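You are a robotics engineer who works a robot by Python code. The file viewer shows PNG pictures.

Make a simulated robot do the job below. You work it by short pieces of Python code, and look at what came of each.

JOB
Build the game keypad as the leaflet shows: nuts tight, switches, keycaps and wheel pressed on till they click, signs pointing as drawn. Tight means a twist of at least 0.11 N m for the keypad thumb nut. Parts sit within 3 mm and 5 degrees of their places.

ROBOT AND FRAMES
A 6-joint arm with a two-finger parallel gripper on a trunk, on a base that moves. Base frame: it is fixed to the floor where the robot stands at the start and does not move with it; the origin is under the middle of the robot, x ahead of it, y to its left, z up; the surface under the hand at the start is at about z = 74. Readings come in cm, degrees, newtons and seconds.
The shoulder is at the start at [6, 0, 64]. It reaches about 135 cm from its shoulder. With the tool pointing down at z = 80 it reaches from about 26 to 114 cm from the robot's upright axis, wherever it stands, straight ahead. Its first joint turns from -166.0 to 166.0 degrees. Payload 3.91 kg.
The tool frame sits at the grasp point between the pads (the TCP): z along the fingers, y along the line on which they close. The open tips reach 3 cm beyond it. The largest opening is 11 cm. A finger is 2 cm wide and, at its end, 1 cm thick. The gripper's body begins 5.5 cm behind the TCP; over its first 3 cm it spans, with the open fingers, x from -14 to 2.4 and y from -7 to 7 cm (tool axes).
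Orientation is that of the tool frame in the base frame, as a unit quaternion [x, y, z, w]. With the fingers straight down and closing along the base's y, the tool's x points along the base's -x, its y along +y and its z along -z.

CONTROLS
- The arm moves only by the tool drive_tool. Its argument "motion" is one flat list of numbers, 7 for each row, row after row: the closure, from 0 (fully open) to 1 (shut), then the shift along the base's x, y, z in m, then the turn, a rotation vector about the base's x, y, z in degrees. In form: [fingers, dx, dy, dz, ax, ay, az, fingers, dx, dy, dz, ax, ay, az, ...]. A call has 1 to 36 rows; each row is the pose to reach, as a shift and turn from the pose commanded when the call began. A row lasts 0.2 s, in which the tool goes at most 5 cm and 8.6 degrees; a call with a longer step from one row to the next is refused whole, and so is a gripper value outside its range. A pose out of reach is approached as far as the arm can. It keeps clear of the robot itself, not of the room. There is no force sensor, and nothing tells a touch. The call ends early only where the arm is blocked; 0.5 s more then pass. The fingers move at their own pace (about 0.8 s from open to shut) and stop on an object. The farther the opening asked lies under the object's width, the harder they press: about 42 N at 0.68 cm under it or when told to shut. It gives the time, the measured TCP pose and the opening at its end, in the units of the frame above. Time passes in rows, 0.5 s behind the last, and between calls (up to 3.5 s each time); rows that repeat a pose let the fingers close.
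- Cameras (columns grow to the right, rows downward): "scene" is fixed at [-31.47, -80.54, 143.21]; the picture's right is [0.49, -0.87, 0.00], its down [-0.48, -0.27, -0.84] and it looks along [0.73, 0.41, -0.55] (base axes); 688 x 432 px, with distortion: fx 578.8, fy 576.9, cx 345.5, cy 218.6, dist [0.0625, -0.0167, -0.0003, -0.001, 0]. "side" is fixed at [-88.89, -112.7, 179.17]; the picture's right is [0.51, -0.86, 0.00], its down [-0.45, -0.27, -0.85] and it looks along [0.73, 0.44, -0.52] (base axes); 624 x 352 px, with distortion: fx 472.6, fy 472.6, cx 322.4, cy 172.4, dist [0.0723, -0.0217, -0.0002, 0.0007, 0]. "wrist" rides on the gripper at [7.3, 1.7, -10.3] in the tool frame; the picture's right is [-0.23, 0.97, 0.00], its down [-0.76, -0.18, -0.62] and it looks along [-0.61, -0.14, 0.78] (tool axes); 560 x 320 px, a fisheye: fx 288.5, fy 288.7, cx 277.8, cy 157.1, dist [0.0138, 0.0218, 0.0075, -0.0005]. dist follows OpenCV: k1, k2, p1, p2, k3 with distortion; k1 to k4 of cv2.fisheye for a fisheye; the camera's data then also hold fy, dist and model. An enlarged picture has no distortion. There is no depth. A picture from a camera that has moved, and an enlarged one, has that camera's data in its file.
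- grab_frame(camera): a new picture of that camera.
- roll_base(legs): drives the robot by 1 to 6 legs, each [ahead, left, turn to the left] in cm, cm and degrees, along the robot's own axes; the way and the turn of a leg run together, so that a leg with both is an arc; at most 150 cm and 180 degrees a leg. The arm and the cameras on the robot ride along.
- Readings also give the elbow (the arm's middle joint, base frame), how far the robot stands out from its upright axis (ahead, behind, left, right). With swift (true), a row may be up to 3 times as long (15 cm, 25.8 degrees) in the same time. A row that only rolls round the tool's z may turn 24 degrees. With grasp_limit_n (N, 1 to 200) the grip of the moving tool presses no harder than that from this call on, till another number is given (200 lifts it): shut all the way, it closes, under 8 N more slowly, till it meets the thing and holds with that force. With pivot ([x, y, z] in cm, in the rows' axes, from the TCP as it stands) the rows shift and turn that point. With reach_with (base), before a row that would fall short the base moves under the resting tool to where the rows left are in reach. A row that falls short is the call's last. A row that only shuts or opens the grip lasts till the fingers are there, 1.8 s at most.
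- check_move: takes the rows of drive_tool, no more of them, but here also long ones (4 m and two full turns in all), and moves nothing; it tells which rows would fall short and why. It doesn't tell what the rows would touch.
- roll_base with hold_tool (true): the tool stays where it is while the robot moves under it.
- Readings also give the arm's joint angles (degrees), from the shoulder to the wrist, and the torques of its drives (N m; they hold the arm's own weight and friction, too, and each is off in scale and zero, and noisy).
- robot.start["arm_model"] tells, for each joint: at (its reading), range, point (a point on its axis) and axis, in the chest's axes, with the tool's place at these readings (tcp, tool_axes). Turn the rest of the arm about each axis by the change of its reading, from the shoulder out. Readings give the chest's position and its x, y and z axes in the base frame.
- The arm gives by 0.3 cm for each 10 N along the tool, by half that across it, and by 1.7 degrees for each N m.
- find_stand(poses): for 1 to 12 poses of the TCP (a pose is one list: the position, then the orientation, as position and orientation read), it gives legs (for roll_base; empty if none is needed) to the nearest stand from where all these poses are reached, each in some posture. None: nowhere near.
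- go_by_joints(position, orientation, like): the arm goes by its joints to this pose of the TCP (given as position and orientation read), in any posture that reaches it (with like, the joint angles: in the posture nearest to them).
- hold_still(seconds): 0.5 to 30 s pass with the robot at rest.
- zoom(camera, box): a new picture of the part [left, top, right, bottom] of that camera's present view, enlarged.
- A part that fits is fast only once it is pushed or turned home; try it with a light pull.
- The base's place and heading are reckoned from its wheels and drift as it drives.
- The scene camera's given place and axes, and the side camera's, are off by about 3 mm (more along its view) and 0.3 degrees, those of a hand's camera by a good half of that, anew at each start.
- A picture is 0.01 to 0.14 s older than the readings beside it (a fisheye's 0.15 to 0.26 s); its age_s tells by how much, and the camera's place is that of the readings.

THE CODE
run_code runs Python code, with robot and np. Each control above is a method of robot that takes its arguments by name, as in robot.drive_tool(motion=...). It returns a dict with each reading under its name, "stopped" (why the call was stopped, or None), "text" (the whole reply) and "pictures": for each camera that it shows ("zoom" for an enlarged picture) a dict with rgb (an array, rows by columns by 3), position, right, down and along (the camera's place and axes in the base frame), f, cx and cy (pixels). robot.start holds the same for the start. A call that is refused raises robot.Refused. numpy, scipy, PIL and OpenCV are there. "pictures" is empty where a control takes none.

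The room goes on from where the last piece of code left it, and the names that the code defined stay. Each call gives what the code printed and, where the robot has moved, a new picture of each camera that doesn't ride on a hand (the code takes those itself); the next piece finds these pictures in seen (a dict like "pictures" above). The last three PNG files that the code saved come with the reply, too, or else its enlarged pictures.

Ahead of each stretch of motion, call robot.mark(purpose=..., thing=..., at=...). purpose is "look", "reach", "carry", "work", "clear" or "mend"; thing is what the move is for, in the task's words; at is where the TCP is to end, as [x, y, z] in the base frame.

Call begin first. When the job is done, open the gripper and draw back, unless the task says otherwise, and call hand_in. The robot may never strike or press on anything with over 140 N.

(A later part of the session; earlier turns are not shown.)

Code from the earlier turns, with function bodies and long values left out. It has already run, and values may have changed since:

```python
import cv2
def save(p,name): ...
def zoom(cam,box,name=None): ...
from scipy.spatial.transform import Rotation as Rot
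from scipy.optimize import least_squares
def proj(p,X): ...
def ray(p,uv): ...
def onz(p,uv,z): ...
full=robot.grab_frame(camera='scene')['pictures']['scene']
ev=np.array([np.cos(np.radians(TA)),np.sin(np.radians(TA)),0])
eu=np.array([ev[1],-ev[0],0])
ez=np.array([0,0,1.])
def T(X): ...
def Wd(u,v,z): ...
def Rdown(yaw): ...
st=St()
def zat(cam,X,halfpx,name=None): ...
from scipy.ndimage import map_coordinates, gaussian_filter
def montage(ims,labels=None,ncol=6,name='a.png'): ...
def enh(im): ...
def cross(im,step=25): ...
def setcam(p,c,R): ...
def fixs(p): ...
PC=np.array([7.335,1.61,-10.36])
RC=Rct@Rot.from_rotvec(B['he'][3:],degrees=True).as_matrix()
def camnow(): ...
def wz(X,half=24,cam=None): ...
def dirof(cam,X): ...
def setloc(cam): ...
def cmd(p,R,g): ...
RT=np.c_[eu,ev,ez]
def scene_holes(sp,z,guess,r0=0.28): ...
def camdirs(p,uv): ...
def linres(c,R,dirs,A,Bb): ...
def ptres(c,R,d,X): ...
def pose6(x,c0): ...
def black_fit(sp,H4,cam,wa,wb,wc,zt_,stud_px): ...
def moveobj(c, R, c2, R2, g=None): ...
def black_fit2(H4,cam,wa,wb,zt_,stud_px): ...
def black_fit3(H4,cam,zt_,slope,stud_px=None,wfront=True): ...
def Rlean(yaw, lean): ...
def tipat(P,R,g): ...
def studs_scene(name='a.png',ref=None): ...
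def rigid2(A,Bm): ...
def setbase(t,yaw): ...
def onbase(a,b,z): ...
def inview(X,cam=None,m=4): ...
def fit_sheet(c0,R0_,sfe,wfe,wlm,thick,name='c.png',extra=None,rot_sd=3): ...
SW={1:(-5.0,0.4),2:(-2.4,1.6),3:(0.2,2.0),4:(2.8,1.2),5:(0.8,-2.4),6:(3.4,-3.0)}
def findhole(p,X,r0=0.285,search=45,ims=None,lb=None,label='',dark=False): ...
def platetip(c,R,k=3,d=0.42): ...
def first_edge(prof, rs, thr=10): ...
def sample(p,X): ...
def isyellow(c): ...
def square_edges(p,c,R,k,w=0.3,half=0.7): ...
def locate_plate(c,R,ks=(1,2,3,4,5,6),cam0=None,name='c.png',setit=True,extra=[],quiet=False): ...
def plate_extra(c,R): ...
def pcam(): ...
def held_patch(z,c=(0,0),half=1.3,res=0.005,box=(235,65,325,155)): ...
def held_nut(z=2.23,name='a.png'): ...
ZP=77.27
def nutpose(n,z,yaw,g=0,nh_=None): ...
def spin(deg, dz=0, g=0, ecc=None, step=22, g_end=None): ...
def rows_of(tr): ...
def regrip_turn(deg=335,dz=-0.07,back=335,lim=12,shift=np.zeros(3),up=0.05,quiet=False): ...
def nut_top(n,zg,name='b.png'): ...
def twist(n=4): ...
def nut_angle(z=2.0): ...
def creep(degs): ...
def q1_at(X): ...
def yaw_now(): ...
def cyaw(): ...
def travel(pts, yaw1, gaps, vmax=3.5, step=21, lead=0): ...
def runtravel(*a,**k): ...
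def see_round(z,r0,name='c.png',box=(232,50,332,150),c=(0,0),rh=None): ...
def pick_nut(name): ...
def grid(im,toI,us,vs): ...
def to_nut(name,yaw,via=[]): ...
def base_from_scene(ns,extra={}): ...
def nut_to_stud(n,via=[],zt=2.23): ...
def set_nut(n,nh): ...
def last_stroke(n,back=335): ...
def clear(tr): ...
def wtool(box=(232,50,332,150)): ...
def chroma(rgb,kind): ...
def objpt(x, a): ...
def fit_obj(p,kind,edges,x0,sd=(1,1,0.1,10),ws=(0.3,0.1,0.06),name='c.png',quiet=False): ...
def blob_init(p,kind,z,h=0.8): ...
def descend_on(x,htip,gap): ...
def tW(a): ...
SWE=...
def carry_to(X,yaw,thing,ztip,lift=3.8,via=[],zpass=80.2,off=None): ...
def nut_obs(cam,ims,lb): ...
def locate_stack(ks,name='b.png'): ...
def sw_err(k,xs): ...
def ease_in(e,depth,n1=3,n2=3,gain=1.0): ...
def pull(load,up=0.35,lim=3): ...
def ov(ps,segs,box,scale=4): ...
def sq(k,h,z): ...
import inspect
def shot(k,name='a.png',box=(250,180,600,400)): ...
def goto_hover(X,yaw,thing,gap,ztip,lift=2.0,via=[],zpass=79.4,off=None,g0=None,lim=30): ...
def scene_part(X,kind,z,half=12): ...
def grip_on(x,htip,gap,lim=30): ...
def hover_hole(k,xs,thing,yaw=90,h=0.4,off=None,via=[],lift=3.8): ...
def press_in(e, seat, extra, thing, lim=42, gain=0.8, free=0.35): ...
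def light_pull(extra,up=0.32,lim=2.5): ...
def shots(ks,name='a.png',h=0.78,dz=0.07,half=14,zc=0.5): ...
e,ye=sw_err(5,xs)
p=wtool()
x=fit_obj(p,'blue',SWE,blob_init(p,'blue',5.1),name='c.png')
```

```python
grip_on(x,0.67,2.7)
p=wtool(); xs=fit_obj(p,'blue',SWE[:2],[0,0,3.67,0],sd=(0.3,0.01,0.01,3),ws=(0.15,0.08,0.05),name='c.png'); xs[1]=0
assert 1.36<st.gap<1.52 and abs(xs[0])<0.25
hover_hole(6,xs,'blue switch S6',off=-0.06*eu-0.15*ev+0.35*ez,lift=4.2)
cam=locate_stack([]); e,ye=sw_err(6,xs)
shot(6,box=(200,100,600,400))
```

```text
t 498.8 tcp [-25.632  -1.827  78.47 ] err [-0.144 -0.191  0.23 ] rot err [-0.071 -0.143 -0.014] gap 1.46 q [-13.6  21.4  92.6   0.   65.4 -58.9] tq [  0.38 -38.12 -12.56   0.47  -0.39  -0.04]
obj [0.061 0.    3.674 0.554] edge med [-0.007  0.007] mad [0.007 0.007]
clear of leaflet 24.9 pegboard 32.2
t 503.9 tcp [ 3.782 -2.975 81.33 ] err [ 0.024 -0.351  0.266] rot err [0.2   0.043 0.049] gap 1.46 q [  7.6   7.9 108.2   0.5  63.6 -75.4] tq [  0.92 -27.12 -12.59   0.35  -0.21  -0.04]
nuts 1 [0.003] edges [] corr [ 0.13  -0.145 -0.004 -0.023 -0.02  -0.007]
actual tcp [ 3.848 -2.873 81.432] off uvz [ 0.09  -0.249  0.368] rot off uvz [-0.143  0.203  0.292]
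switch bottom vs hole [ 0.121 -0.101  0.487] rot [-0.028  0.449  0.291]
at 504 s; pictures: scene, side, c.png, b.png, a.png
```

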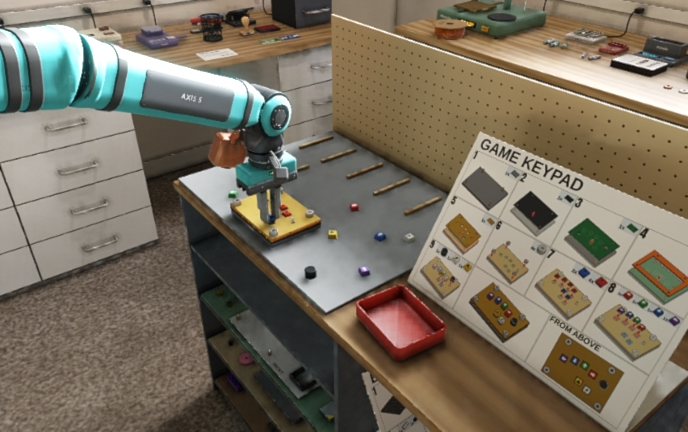

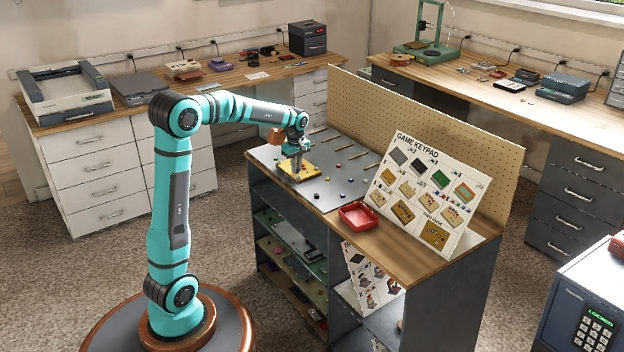

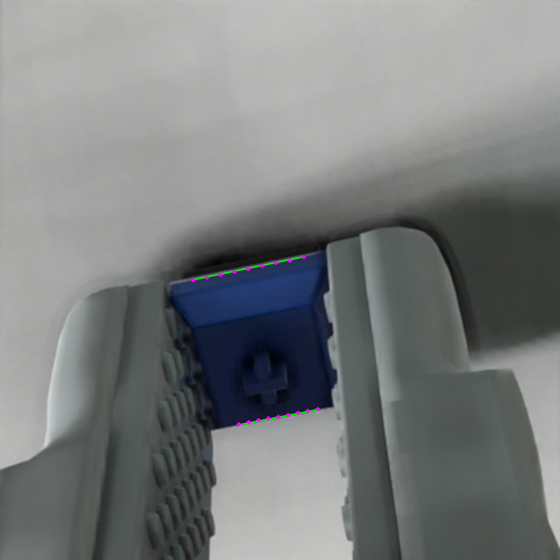

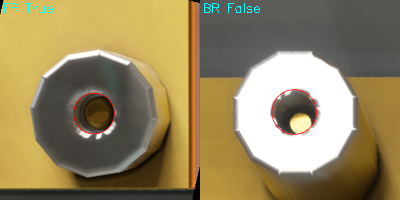

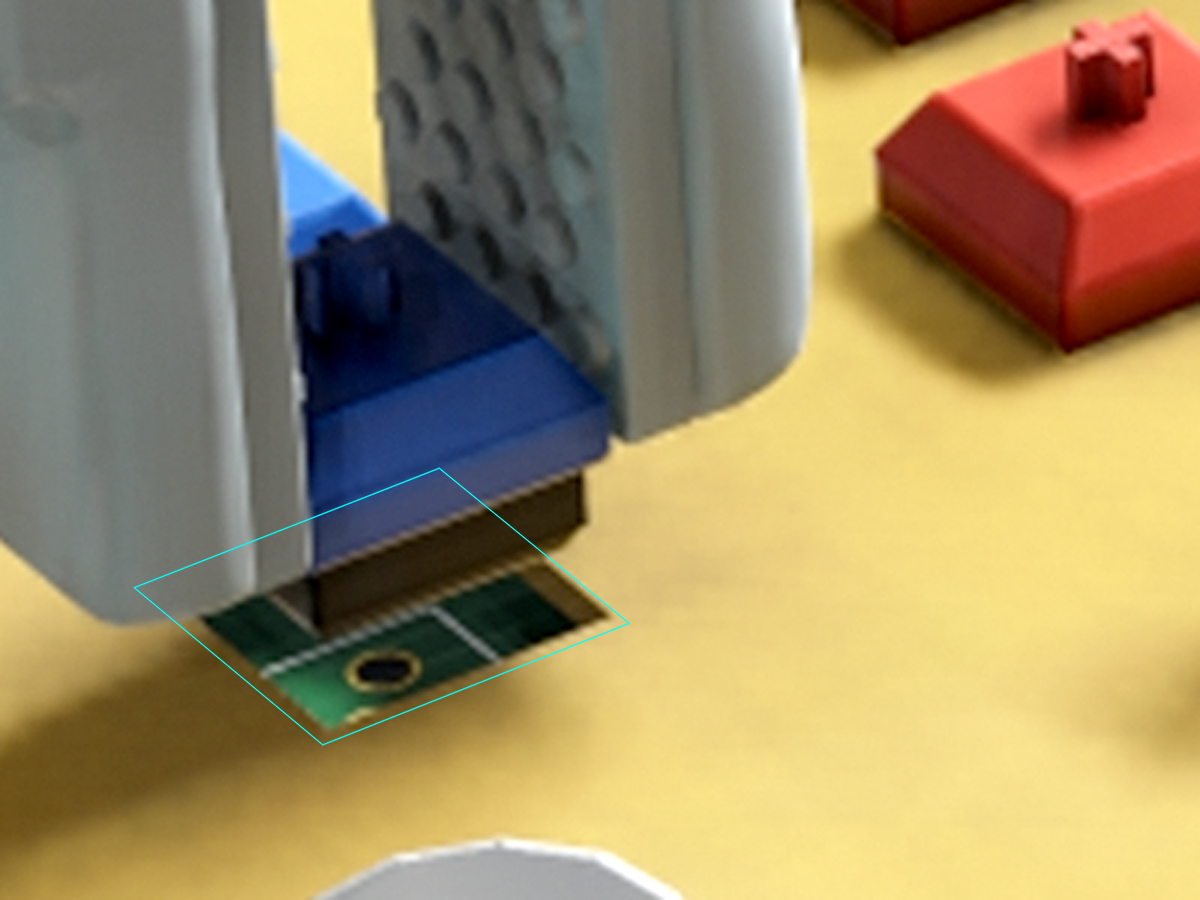

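```python
press_in(e,e[2]+0.43,0.5,'blue switch S6',gain=0.85)
shot(6,'a.png',box=(200,150,600,400))
light_pull(0.45,up=0.32)
shot(6,'b.png',box=(200,150,600,400))
```

```text
t 506.0 tcp [ 3.494 -2.858 80.39 ] err [-0.161 -0.32   0.743] rot err [0.041 0.488 0.304] gap 1.46 q [  7.3   8.6 108.5   0.3  62.9 -75.1] tq [ -0.71 -21.51 -10.9    1.12  -1.51   0.03]
t 507.7 tcp [ 3.468 -2.847 80.36 ] err [-0.187 -0.309 -0.057] rot err [0.009 0.329 0.303] gap 1.52 q [  7.3   8.5 108.6   0.3  62.9 -75.1] tq [  1.21 -30.03 -15.59   0.48  -1.1   -0.08]
at 508 s; pictures: scene, side, a.png, b.png
```

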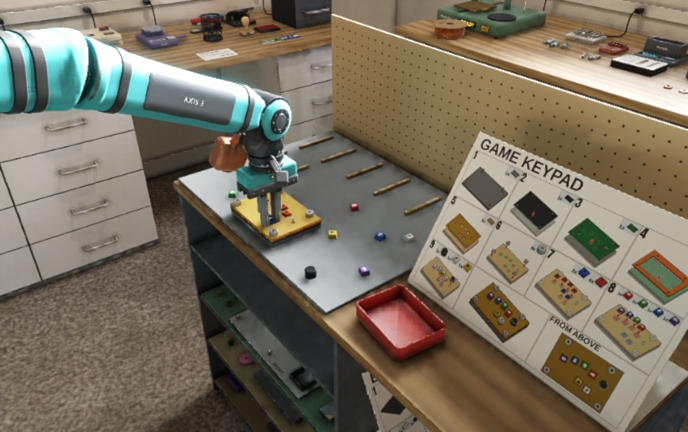

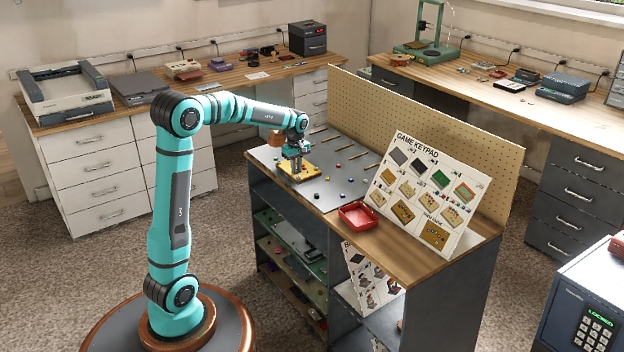

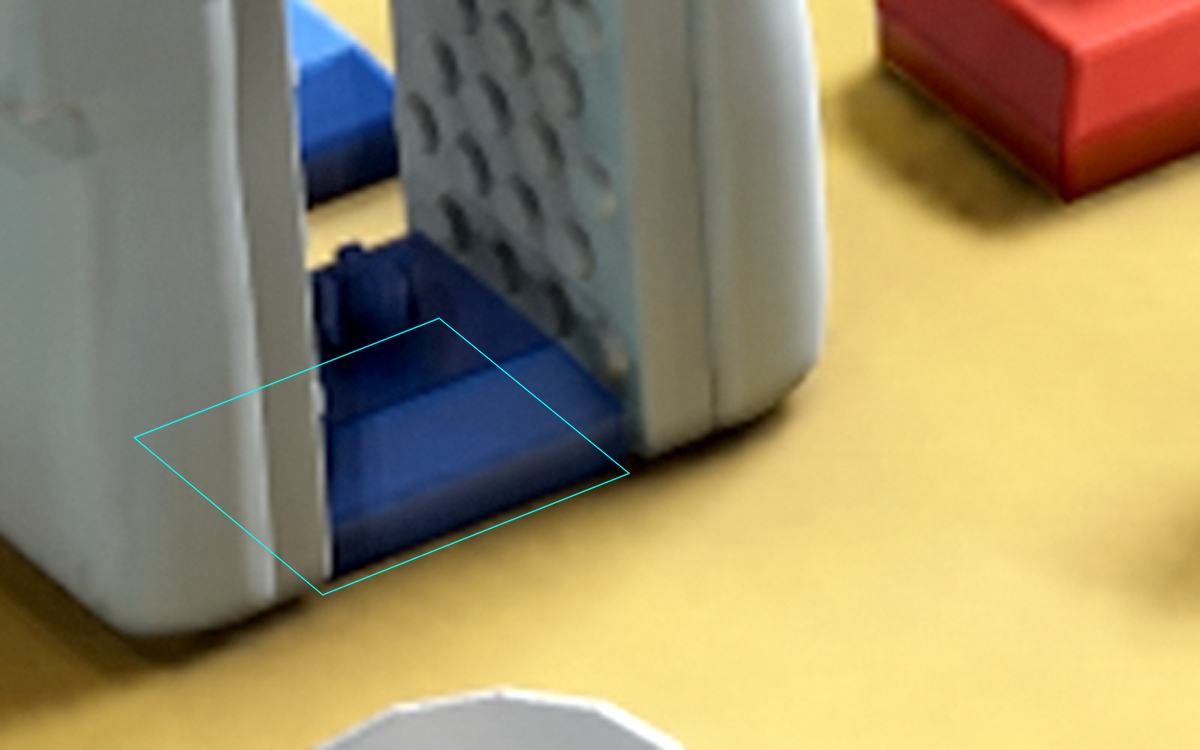

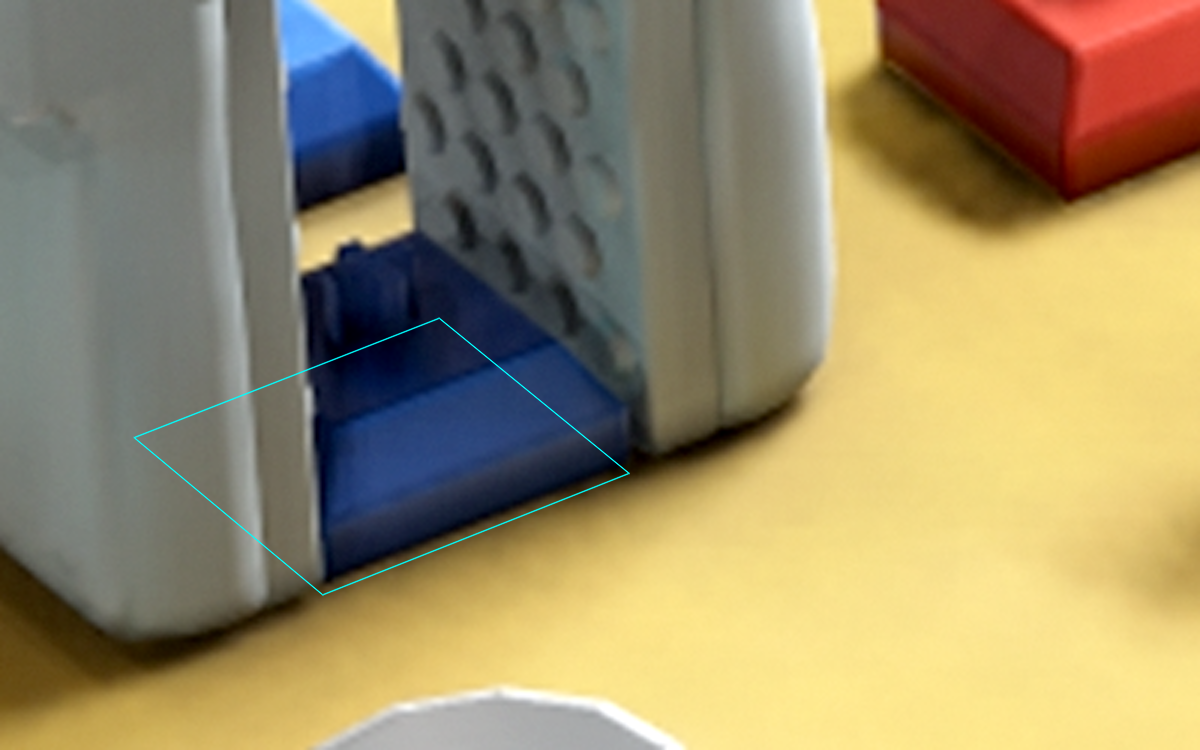

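```python
a=zoom('scene',[560,350,620,405])
# rectify the leaflet: its plane runs along u through the left edge
A0=Wd(32.4,8.8,75); up=Wd(32.4,24,100.3)-A0; up/=np.linalg.norm(up); nrm=np.cross(eu,up)
def onleaf(p,px):
    d=ray(p,np.array(px,float)); return p['position']+d*((A0-p['position'])@nrm)/(d@nrm)
def rect(p,c,half,res):
    n=int(2*half/res); g=(np.arange(n)-n/2)*res; xx,yy=np.meshgrid(g,-g); X=c+xx[...,None]*eu+yy[...,None]*up
    uv=proj(p,X).astype(np.float32); return cv2.remap(np.ascontiguousarray(p['rgb']).astype(np.uint8),uv[...,0],uv[...,1],cv2.INTER_CUBIC)
c=onleaf(full,(583,372)); a=zoom('scene',[535,340,635,403]); i1=rect(a,c,4.2,0.012)
c2=onleaf(full,(586.5,390)); a2=zoom('scene',[574,382,599,398]); i2=rect(a2,c2,0.7,0.002)
montage([enh(i1),enh(i2)],None,2,'a.png')
b=zoom('scene',[460,275,540,345],'b.png')
KC={'purple':(26.0,3.9),'blue':(19.1,13.7),'green':(-14.2,-2.0),'red':(6.9,16.6),'yellow':(12.5,6.3),'white':(23.2,18.0)}
ims=[cross(scene_part(Wd(u,v,0),'',76.0 if u>0 else 75.93),50) for u,v in KC.values()]
montage(ims,list(KC),3,'c.png')
```

```text
at 508 s; pictures: a.png, b.png, c.png
```

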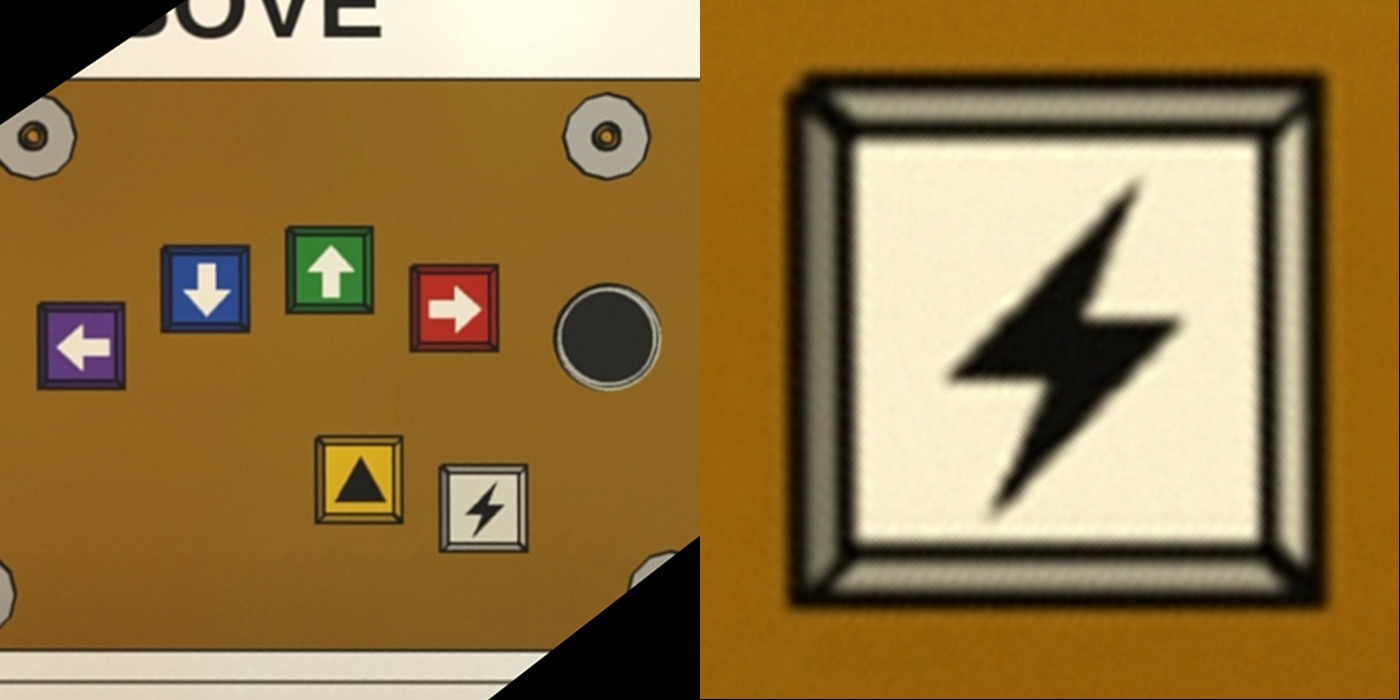

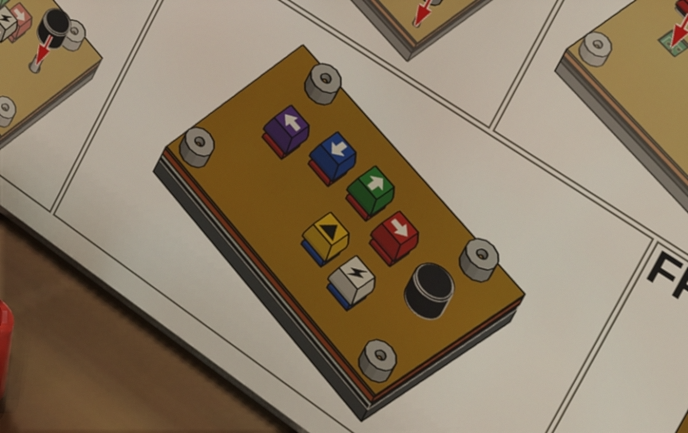

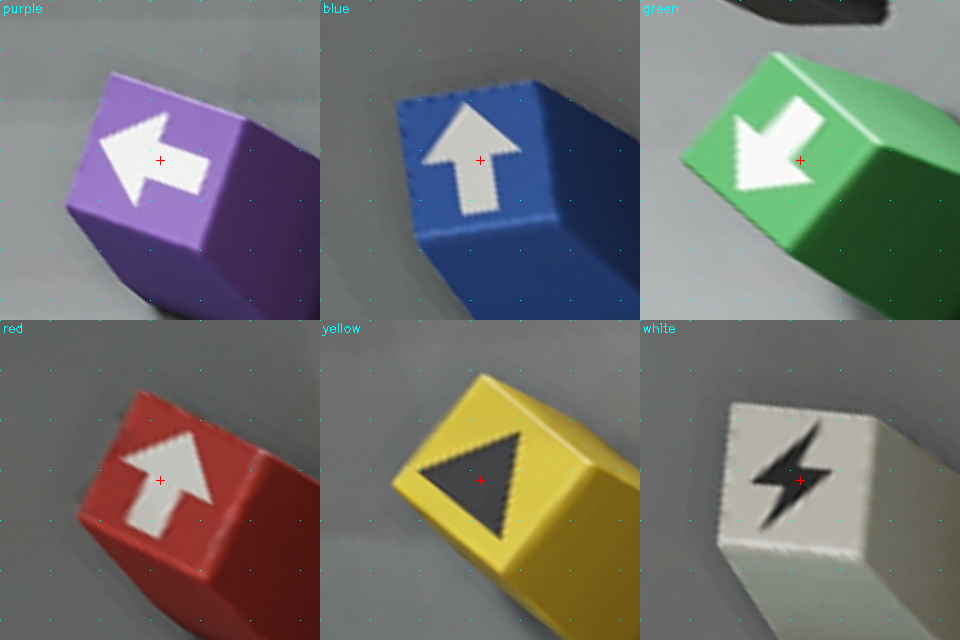

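```python
KC={'purple':(25.98,3.75,71.4),'blue':(19.12,13.55,8.7),'green':(-14.35,-2.0,139),'red':(7.05,16.45,-26),'yellow':(12.66,6.25,-39.6),'white':(23.22,17.85,-5.2)}
def KCE(H=1.05,hb=0.9,ht=0.7): return [((hb,-0.62,0),(hb,0.62,0),(1,0)),((-ht,-0.5,H),(-ht,0.5,H),(-1,0)),((-0.6,-hb,0),(0.6,-hb,0),(0,-1)),((-0.6,hb,0),(0.6,hb,0),(0,1))]
goto_hover(Wd(*KC['purple'][:2],0),71.4,'purple keycap',2.9,76.7,g0=2.2,lift=2.2,off=0.0*eu-0.15*ev+0.3*ez)
p=wtool(); x=fit_obj(p,'purple',KCE(),blob_init(p,'purple',4.8,0.6),name='c.png'); save(p,'b.png')
ps=fixs(zat('scene',Wd(*KC['blue'][:2],75.5),8,'a.png'))
```

```text
clear of leaflet 4.2 pegboard 25.9
t 512.7 tcp [25.942  3.693 79.56 ] err [-0.038 -0.207  0.16 ] rot err [ 0.111 -0.169  0.224] gap 2.8 q [ 27.2  12.6 104.1   0.6  63.1 -76.3] tq [  1.78 -31.24 -12.78   0.5   -0.26   0.01]
obj [ 0.072 -0.014  4.534  0.981] edge med [-0.005  0.005  0.006 -0.007] mad [0.005 0.005 0.006 0.007]
at 513 s; pictures: scene, side, c.png, b.png, a.png
```

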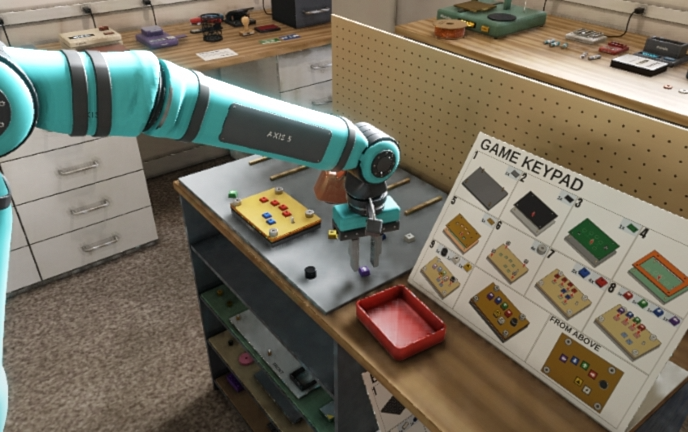

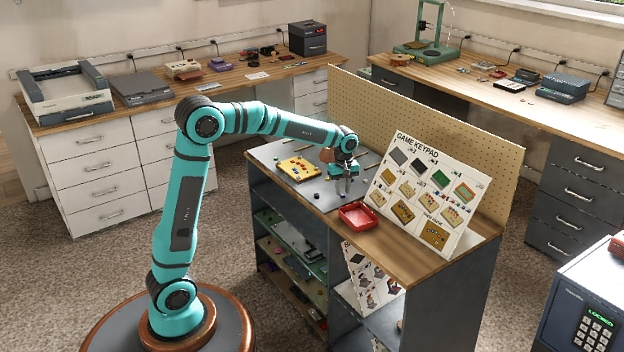

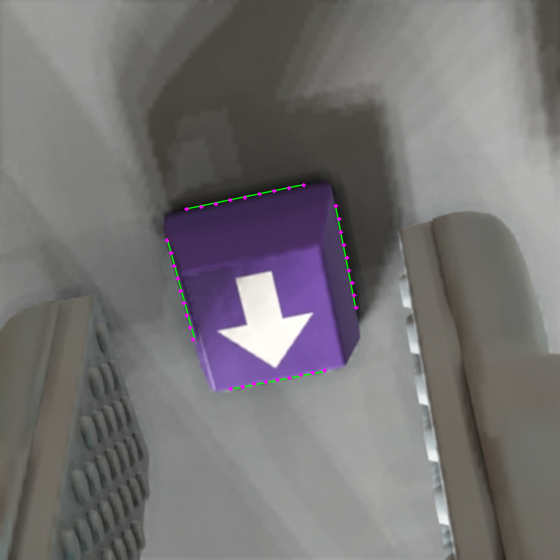

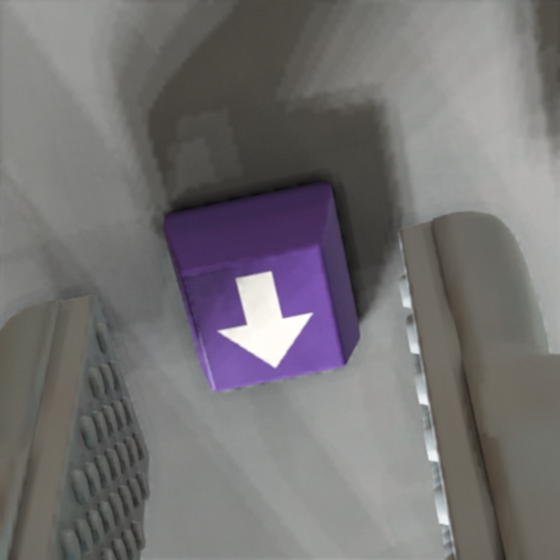

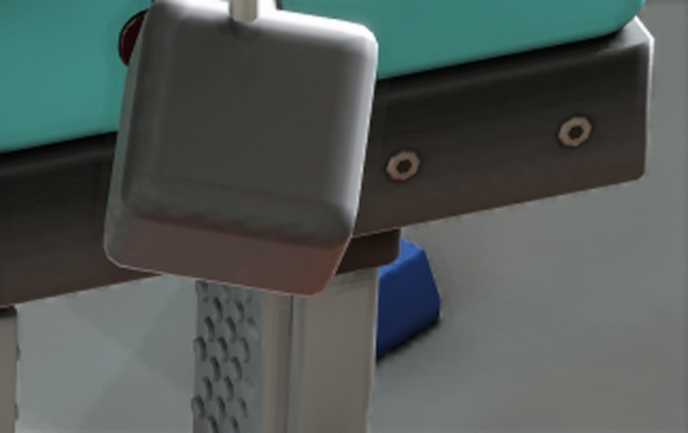

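```python
obs=np.array([(165,214),(331,183),(360,333),(184,271),(319,246),(346,365),(213,391)],float)
def f(v):
    hb=0.9; ht,H=v[4],v[5]
    P=np.array([(hb,-hb,0),(hb,hb,0),(-hb,hb,0),(ht,-ht,H),(ht,ht,H),(-ht,ht,H),(-ht,-ht,H)])
    return (proj(p,objpt(v[:4],P))-obs).ravel()
s=least_squares(f,[0,0,4.6,0,0.7,1.05]); print(s.x,s.fun.round(1))
ims=[]
for n in ('green','red','yellow'):
    ps=fixs(zat('scene',Wd(*KC[n][:2],75.5),7)); ims.append(np.asarray(ps['rgb']).astype(np.uint8))
montage(ims,None,2,'a.png')
```

```text
[-0.077 -0.022  4.797  1.527  0.708  1.012] [-0.2  1.3  0.8 -0.7 -0.2 -0.7 -0.9  0.6  1.4 -0.8 -1.8  1.3  0.9 -1. ]
at 513 s; pictures: a.png
```

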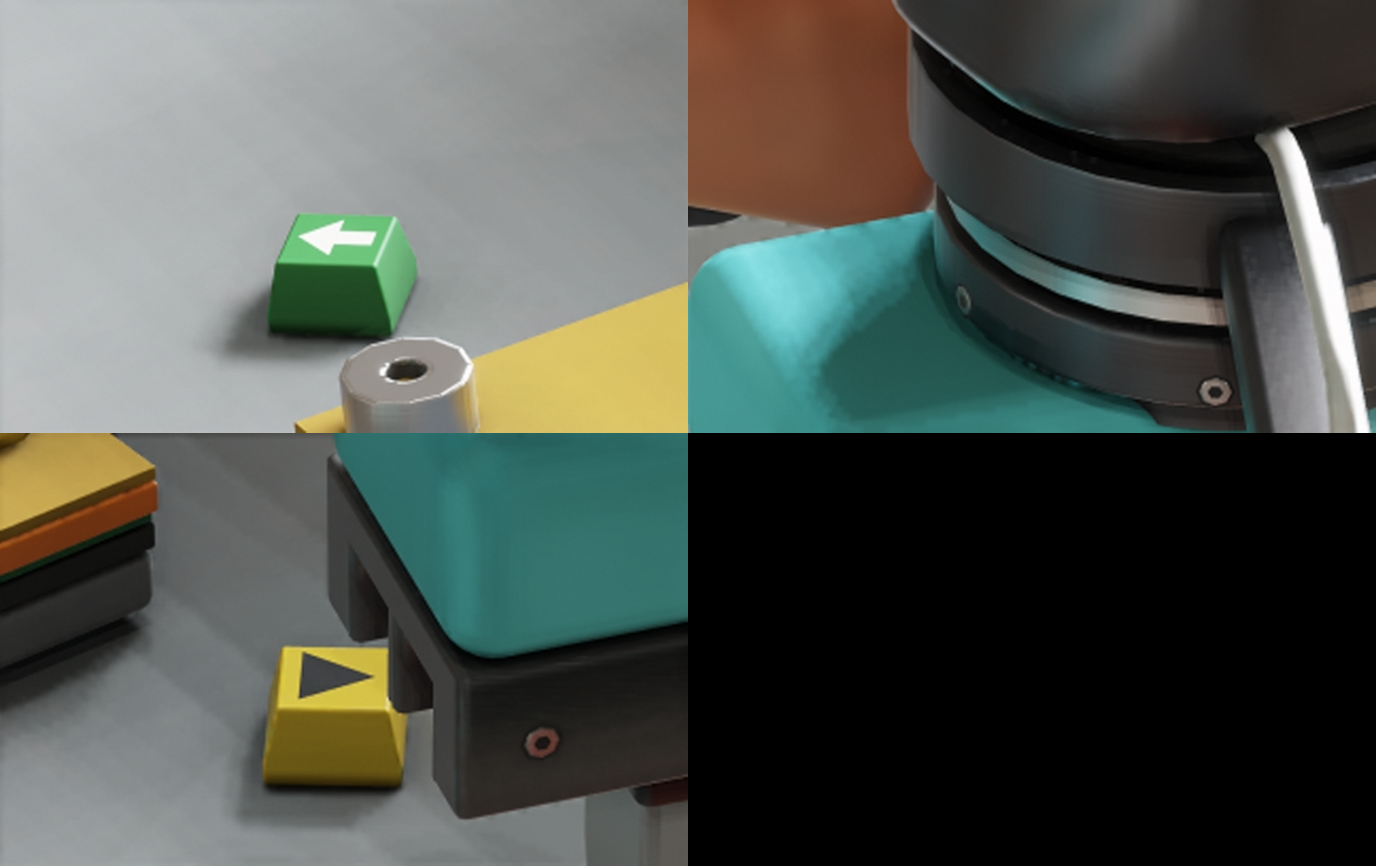

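```python
def KCE(H=1.1,hb=0.9,ht=0.71): return [((hb,-0.62,0),(hb,0.62,0),(1,0)),((-ht,-0.5,H),(-ht,0.5,H),(-1,0)),((-0.6,-hb,0.2),(0.6,-hb,0.2),(0,-1)),((-0.6,hb,0),(0.6,hb,0),(0,1))]
for H in (1.0,1.05,1.1,1.15): x=fit_obj(p,'purple',KCE(H),[0,0,4.68,1],sd=(1,1,0.02,10),name=None)
x=fit_obj(p,'purple',KCE(1.05),[0,0,4.68,1],sd=(1,1,0.02,10),name=None)
grip_on(x,0.2,2.9)
p=wtool(); xs=fit_obj(p,'purple',KCE(1.05)[:2],[0,0,3.2,0],sd=(0.3,0.01,0.01,3),ws=(0.15,0.08,0.05),name='c.png'); xs[1]=0
ps=fixs(zat('scene',Wd(*KC['purple'][:2],75.6),9,'a.png'))
```

```text
obj [ 0.035 -0.005  4.59   1.101] edge med [ 0.005 -0.007 -0.004  0.003] mad [0.005 0.007 0.005 0.003]
obj [ 0.003 -0.013  4.681  1.078] edge med [-0.001 -0.    -0.     0.   ] mad [0.002 0.002 0.006 0.   ]
obj [-0.026 -0.02   4.765  1.128] edge med [-0.008  0.01   0.007 -0.006] mad [0.008 0.01  0.007 0.006]
obj [-0.105 -0.033  4.955  0.999] edge med [-0.008  0.008  0.032 -0.009] mad [0.008 0.008 0.032 0.009]
obj [ 0.003 -0.013  4.681  1.078] edge med [-0.001 -0.    -0.     0.   ] mad [0.002 0.002 0.006 0.   ]
t 515.8 tcp [25.854  3.722 78.31 ] err [-0.134 -0.19   0.391] rot err [ 0.167 -0.02   0.174] gap 1.72 q [ 27.1  13.2 104.8   0.5  61.7 -75.1] tq [  1.24 -31.86 -12.6    0.41  -0.18  -0.08]
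obj [ 0.152 -0.     3.198 -0.003] edge med [ 0.002 -0.003] mad [0.002 0.003]
at 516 s; pictures: scene, side, c.png, a.png
```

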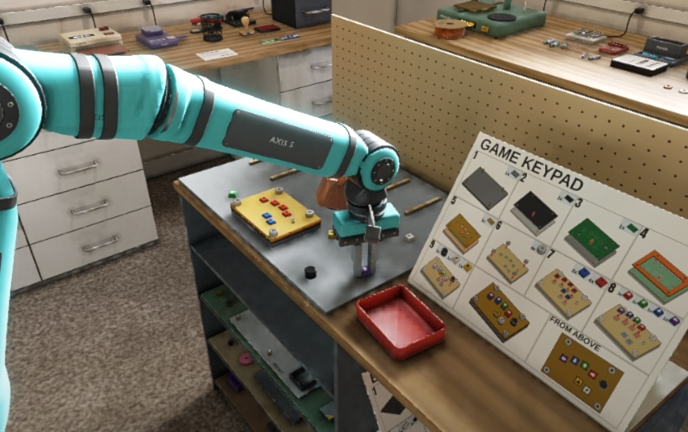

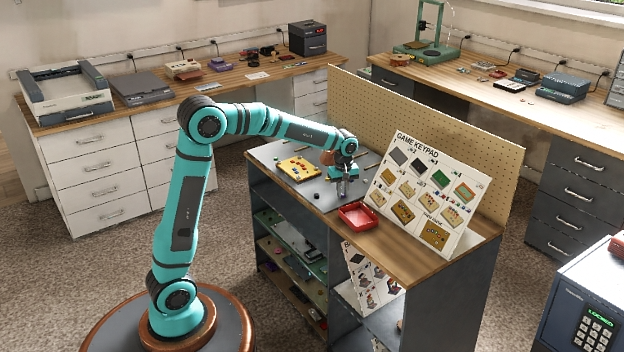

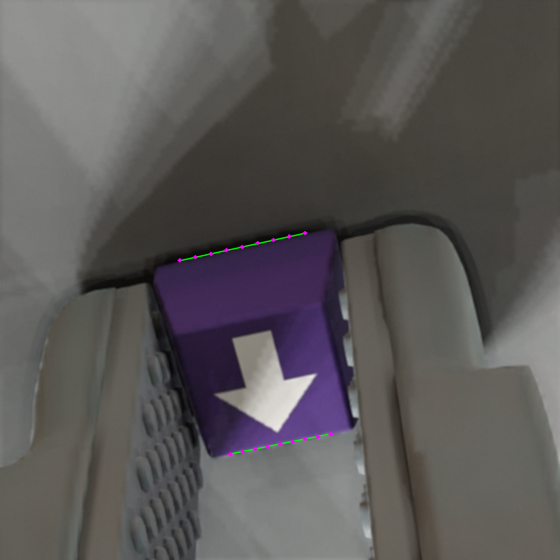

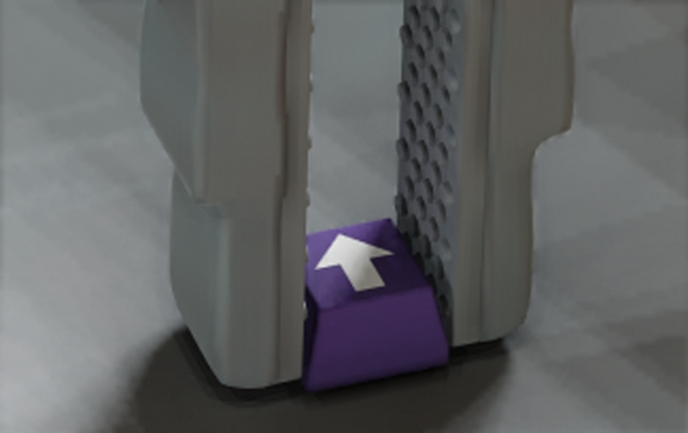

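```python
def feat(rgb,kind):
    f=np.asarray(rgb,float); R,G,Bl=f[...,0],f[...,1],f[...,2]; s=R+G+Bl+20
    if kind=='red': return (R-1.15*G)/s
    if kind=='blue': return (Bl-R)/s
    if kind=='green': return (G-R)/s
    if kind=='purple': return (Bl-G)/s
    if kind=='white': return (Bl-R)/s
    return chroma(rgb,kind)
def rings(levels): return np.array([(a*h,b*h,z) for h,z in levels for a,b in((-1,-1),(1,-1),(1,1),(-1,1))],float)
SWV=rings([(0.772,0.03),(0.772,0.30),(0.578,0.63)]); KCV=rings([(0.9,0),(0.9,0.2),(0.71,1.05)])
def sil_shift(p,V,kind,skipbottom=False,ws=(0.22,0.08,0.04),draw=None,f=None,d0=(0,0)):
    f=gaussian_filter(feat(p['rgb'],kind),1.2) if f is None else f
    c=V.mean(0); uv=proj(p,V); sc=p['f']/np.linalg.norm(c-p['position']); hi=cv2.convexHull(uv.astype(np.float32),returnPoints=False).ravel(); m=uv.mean(0); d=np.array(d0,float); Hh,Ww=f.shape
    P=[];N=[]
    for i,j in zip(hi,np.roll(hi,-1)):
        if skipbottom and i<4 and j<4: continue
        L=np.linalg.norm(uv[j]-uv[i])
        if L<0.3*sc: continue
        t=(uv[j]-uv[i])/L; n=np.array([t[1],-t[0]]); n*=np.sign(n@(uv[i]-m))
        for s_ in np.arange(0.1*sc,L-0.1*sc,0.05*sc): P.append(uv[i]+t*s_); N.append(n)
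    P=np.array(P);N=np.array(N)
    for w in ws:
        rs=np.arange(-w*sc-3,w*sc+3,0.25); Q=P[:,None]+d+rs[None,:,None]*N[:,None]
        pr=map_coordinates(f,[Q[...,1],Q[...,0]],order=1,mode='nearest'); g=-np.gradient(pr,axis=1); j=g.argmax(1); gm=g.max(1)
        ok=(gm>0.35*np.percentile(gm,85))&(j>1)&(j<len(rs)-2)&(Q[...,0].min(1)>0)&(Q[...,1].min(1)>0)&(Q[...,0].max(1)<Ww)&(Q[...,1].max(1)<Hh)
        if ok.sum()<8: return None
        o=rs[j][ok]+N[ok]@d; s_=least_squares(lambda x:np.r_[(N[ok]@x-o)/(0.012*sc),x/(0.5*sc)],d,loss='cauchy',f_scale=1.0 if w<0.1 else 3.0); d=s_.x
    r=(N[ok]@d-o)/sc; good=np.abs(r)<0.025; ev_=np.linalg.eigvalsh(N[ok][good].T@N[ok][good])
    if draw is not None:
        im=np.ascontiguousarray(np.clip(255*(np.asarray(p['rgb'])/255.)**0.7,0,255).astype(np.uint8)); cv2.polylines(im,[np.round((uv[hi]+d)*16).astype(np.int32)],True,(0,255,255),1,cv2.LINE_AA,4)
        for q,gd in zip(P[ok]+N[ok]*o[:,None],good): cv2.circle(im,(int(q[0]*16),int(q[1]*16)),20,(0,255,0) if gd else (255,0,255),-1,cv2.LINE_AA,4)
        h=int(1.7*sc); x0,y0=(m+d).astype(int); im=cv2.copyMakeBorder(im,h,h,h,h,cv2.BORDER_CONSTANT)[max(y0,0):y0+2*h,max(x0,0):x0+2*h]; draw.append(cv2.resize(im,(360,360),interpolation=cv2.INTER_CUBIC))
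    return dict(c=c,d=ray(p,proj(p,c)+d),n=int(good.sum()),weak=float(ev_[0]),shift=d/sc)
KIND={1:'red',2:'red',3:'red',4:'red',5:'blue',6:'blue'}
ZT=ZP+0.07
def stackV(k,V,z,duv=(0,0)): return np.array([onbase(SW[k][0]+a+duv[0],SW[k][1]+b+duv[1],z+h) for a,b,h in V])
dr=[]; SOFF={}
for k in SW:
    ps=fixs(zat('scene',onbase(*SW[k],ZP+0.8),22)); o=sil_shift(ps,stackV(k,SWV,ZT),KIND[k],True,draw=dr)
    Y=ps['position']+o['d']*(o['c'][2]-ps['position'][2])/o['d'][2]; SOFF[k]=Y-o['c']; print(k,T(Y)-T(o['c']),o['n'],o['weak'])
montage(dr,None,3,'a.png')
```

```text
Traceback (most recent call last):
  File "code158", line 40, in <module>
    Y=ps['position']+o['d']*(o['c'][2]-ps['position'][2])/o['d'][2]; SOFF[k]=Y-o['c']; print(k,T(Y)-T(o['c']),o['n'],o['weak'])
                                                          ~~~~~~^^^
IndexError: index 2 is out of bounds for axis 0 with size 1
at 516 s; pictures: 1185_zoom.png
```

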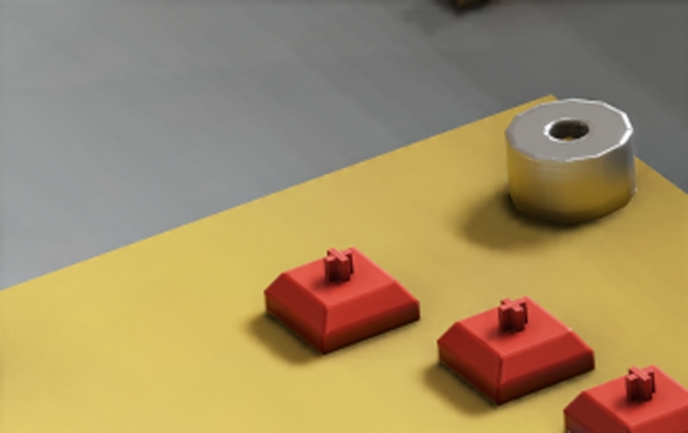

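```python
_s=inspect.getsource(sil_shift).replace("d=ray(p,proj(p,c)+d)","d=np.ravel(ray(p,proj(p,c)+d))"); exec(_s)
def scene_cal(ks):
    dr=[]
    for k in ks:
        ps=fixs(zat('scene',onbase(*SW[k],ZP+0.8),22)); o=sil_shift(ps,stackV(k,SWV,ZT),KIND[k],True,draw=dr)
        if o is None: print(k,None); continue
        Y=ps['position']+o['d']*(o['c'][2]-ps['position'][2])/o['d'][2]; SOFF[k]=Y-o['c']; print(k,T(Y)-T(o['c']),o['n'],round(o['weak'],1))
    montage(dr,None,3,'a.png')
scene_cal(SW)
```

```text
1 [-0.009  0.022  0.   ] 35 10.7
2 [-0.013  0.025  0.   ] 35 10.7
3 [0.001 0.001 0.   ] 35 10.7
4 [-0.02  0.01  0.  ] 36 11.0
5 [-0.027  0.022  0.   ] 36 11.2
6 [-0.018  0.014  0.   ] 37 11.5
at 516 s; pictures: a.png
```

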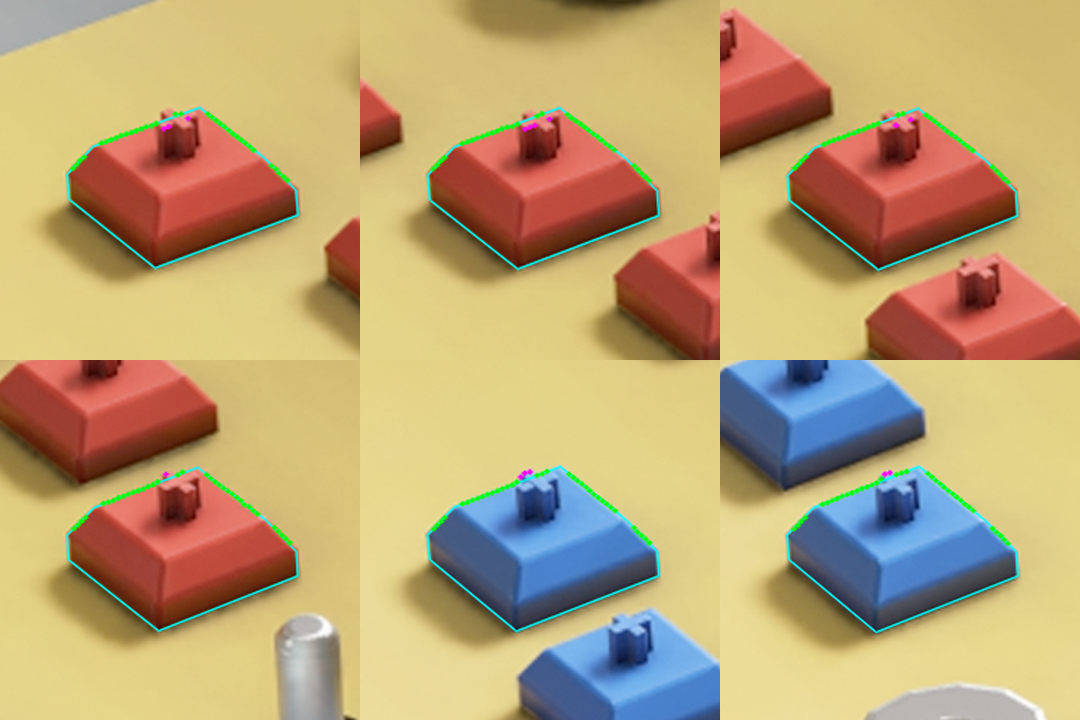

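```python
def locate_sw(ks,dr,caps={}):
    camr=camnow(); ims=[];lb=[]; ex=[(X,d,0.025) for X,d in nut_obs(camr,ims,lb)]; nn=len(ex)
    def un(x): return camr[0]+x[:3],Rot.from_rotvec(x[3:6],degrees=True).as_matrix()@camr[1]
    def f(x):
        cc,cR=un(x); return np.concatenate([x[:3]/[0.15,0.15,0.1],x[3:6]/0.13]+[ptres(cc,cR,d,X)/s for X,d,s in ex])
    x=least_squares(f,np.zeros(6)).x if ex else np.zeros(6); cam=un(x); used=[]
    for j in ks:
        X=onbase(*SW[j],ZT+0.4)
        if not inview(X,cam,8): continue
        uv=proj(setcam(st.wf,*cam),X)
        if uv[1]>215-(uv[0]-100)*0.145-8: continue
        p=wz(X,36,cam)
        o=sil_shift(p,stackV(j,KCV,ZT+HCAP),caps[j],False,draw=dr) if j in caps else sil_shift(p,stackV(j,SWV,ZT),KIND[j],True,draw=dr)
        if o and o['weak']>4 and o['n']>18: ex.append((o['c'],dirof(cam,cam[0]+o['d']),0.015)); used.append(j)
    s=least_squares(f,x,loss='soft_l1',f_scale=1.5); print('nuts',nn,'keys',used,'res',np.linalg.norm(s.fun[6:].reshape(-1,3),axis=1)*[e[2] for e in ex])
    return f,un,s.x
def cap_err(k,xs,kind,ks,caps={},name='a.png'):
    dr=[]; f,un,x=locate_sw(ks,dr,caps); setloc(un(x))
    def capc(x,dz,a=(0,0,0)):
        cc,cR=un(x); R=cR@RC.T; P=cc-R@PC; c=objpt(xs,KCV).mean(0); dv=(c-PC)/(c-PC)[2]
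        return P+(objpt(xs,a)+dz*dv)@R.T
    e0=T(capc(x,0))-T(onbase(*SW[k],ZT)); print('wrist only',e0)
    ps=fixs(zat('scene',capc(x,0)+0.3*ez,22)); o=sil_shift(ps,capc(x,0,KCV)+SOFF[k],kind,False,draw=dr); e=e0
    if o:
        def g(y):
            v=capc(y,y[6],KCV).mean(0)+SOFF[k]-ps['position']; return np.r_[f(y),y[6]/0.12,np.cross(v,o['d']/np.linalg.norm(o['d']))/0.015]
        s=least_squares(g,np.r_[x,0],loss='soft_l1',f_scale=1.5); e=T(capc(s.x,s.x[6]))-T(onbase(*SW[k],ZT))
        print('scene shift',o['shift'],o['n'],round(o['weak'],1),'dz',round(s.x[6],3),'res',s.fun[-3:]*0.015)
    rot=RT.T@Rot.from_matrix(st.aR@Rdown(90*np.sign(cyaw())+st.byaw).T).as_rotvec(degrees=True)
    print('cap bottom vs switch (z above plate)',e,'rot',rot); montage(dr,None,4,name); return e
HCAP=0.6
def hover_cap(k,xs,thing,yaw=90,h=1.35,off=None,via=[],lift=4.6,zpass=80.4):
    R=Rdown(yaw+st.byaw); X=onbase(*SW[k],ZP)-R@[xs[0],xs[1],0]
    carry_to(X,yaw+st.byaw,thing,ZT+h+xs[2]-3,off=off,via=via,lift=lift,zpass=zpass)
hover_cap(1,xs,'purple keycap S1',off=0.0*eu-0.14*ev+0.36*ez)
e=cap_err(1,xs,'purple',[2,3,4,5,6]); save(wtool(),'c.png'); shot(1,'b.png',box=(200,50,600,350))
```

```text
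clear of leaflet 3.9 pegboard 25.8
t 521.2 tcp [-4.939  0.545 81.62 ] err [-0.133 -0.19   0.092] rot err [ 0.137  0.139 -0.206] gap 1.72 q [  1.4  13.2 100.8   0.3  65.6 -68.9] tq [  0.64 -31.86 -13.15   0.4   -0.31  -0.02]
nuts 2 keys [2, 3] res [0.016 0.024 0.144 0.027]
actual tcp [-4.784  0.647 81.853] off uvz [ 0.021 -0.088  0.325] rot off uvz [-0.036  0.127 -0.082]
wrist only [0.001 0.056 1.314]
scene shift [-0.013  0.07 ] 73 22.9 dz 0.101 res [-0.001  0.002  0.001]
cap bottom vs switch (z above plate) [-0.059  0.069  1.204] rot [ 0.08   0.373 -0.083]
at 521 s; pictures: scene, side, a.png, c.png, b.png
```

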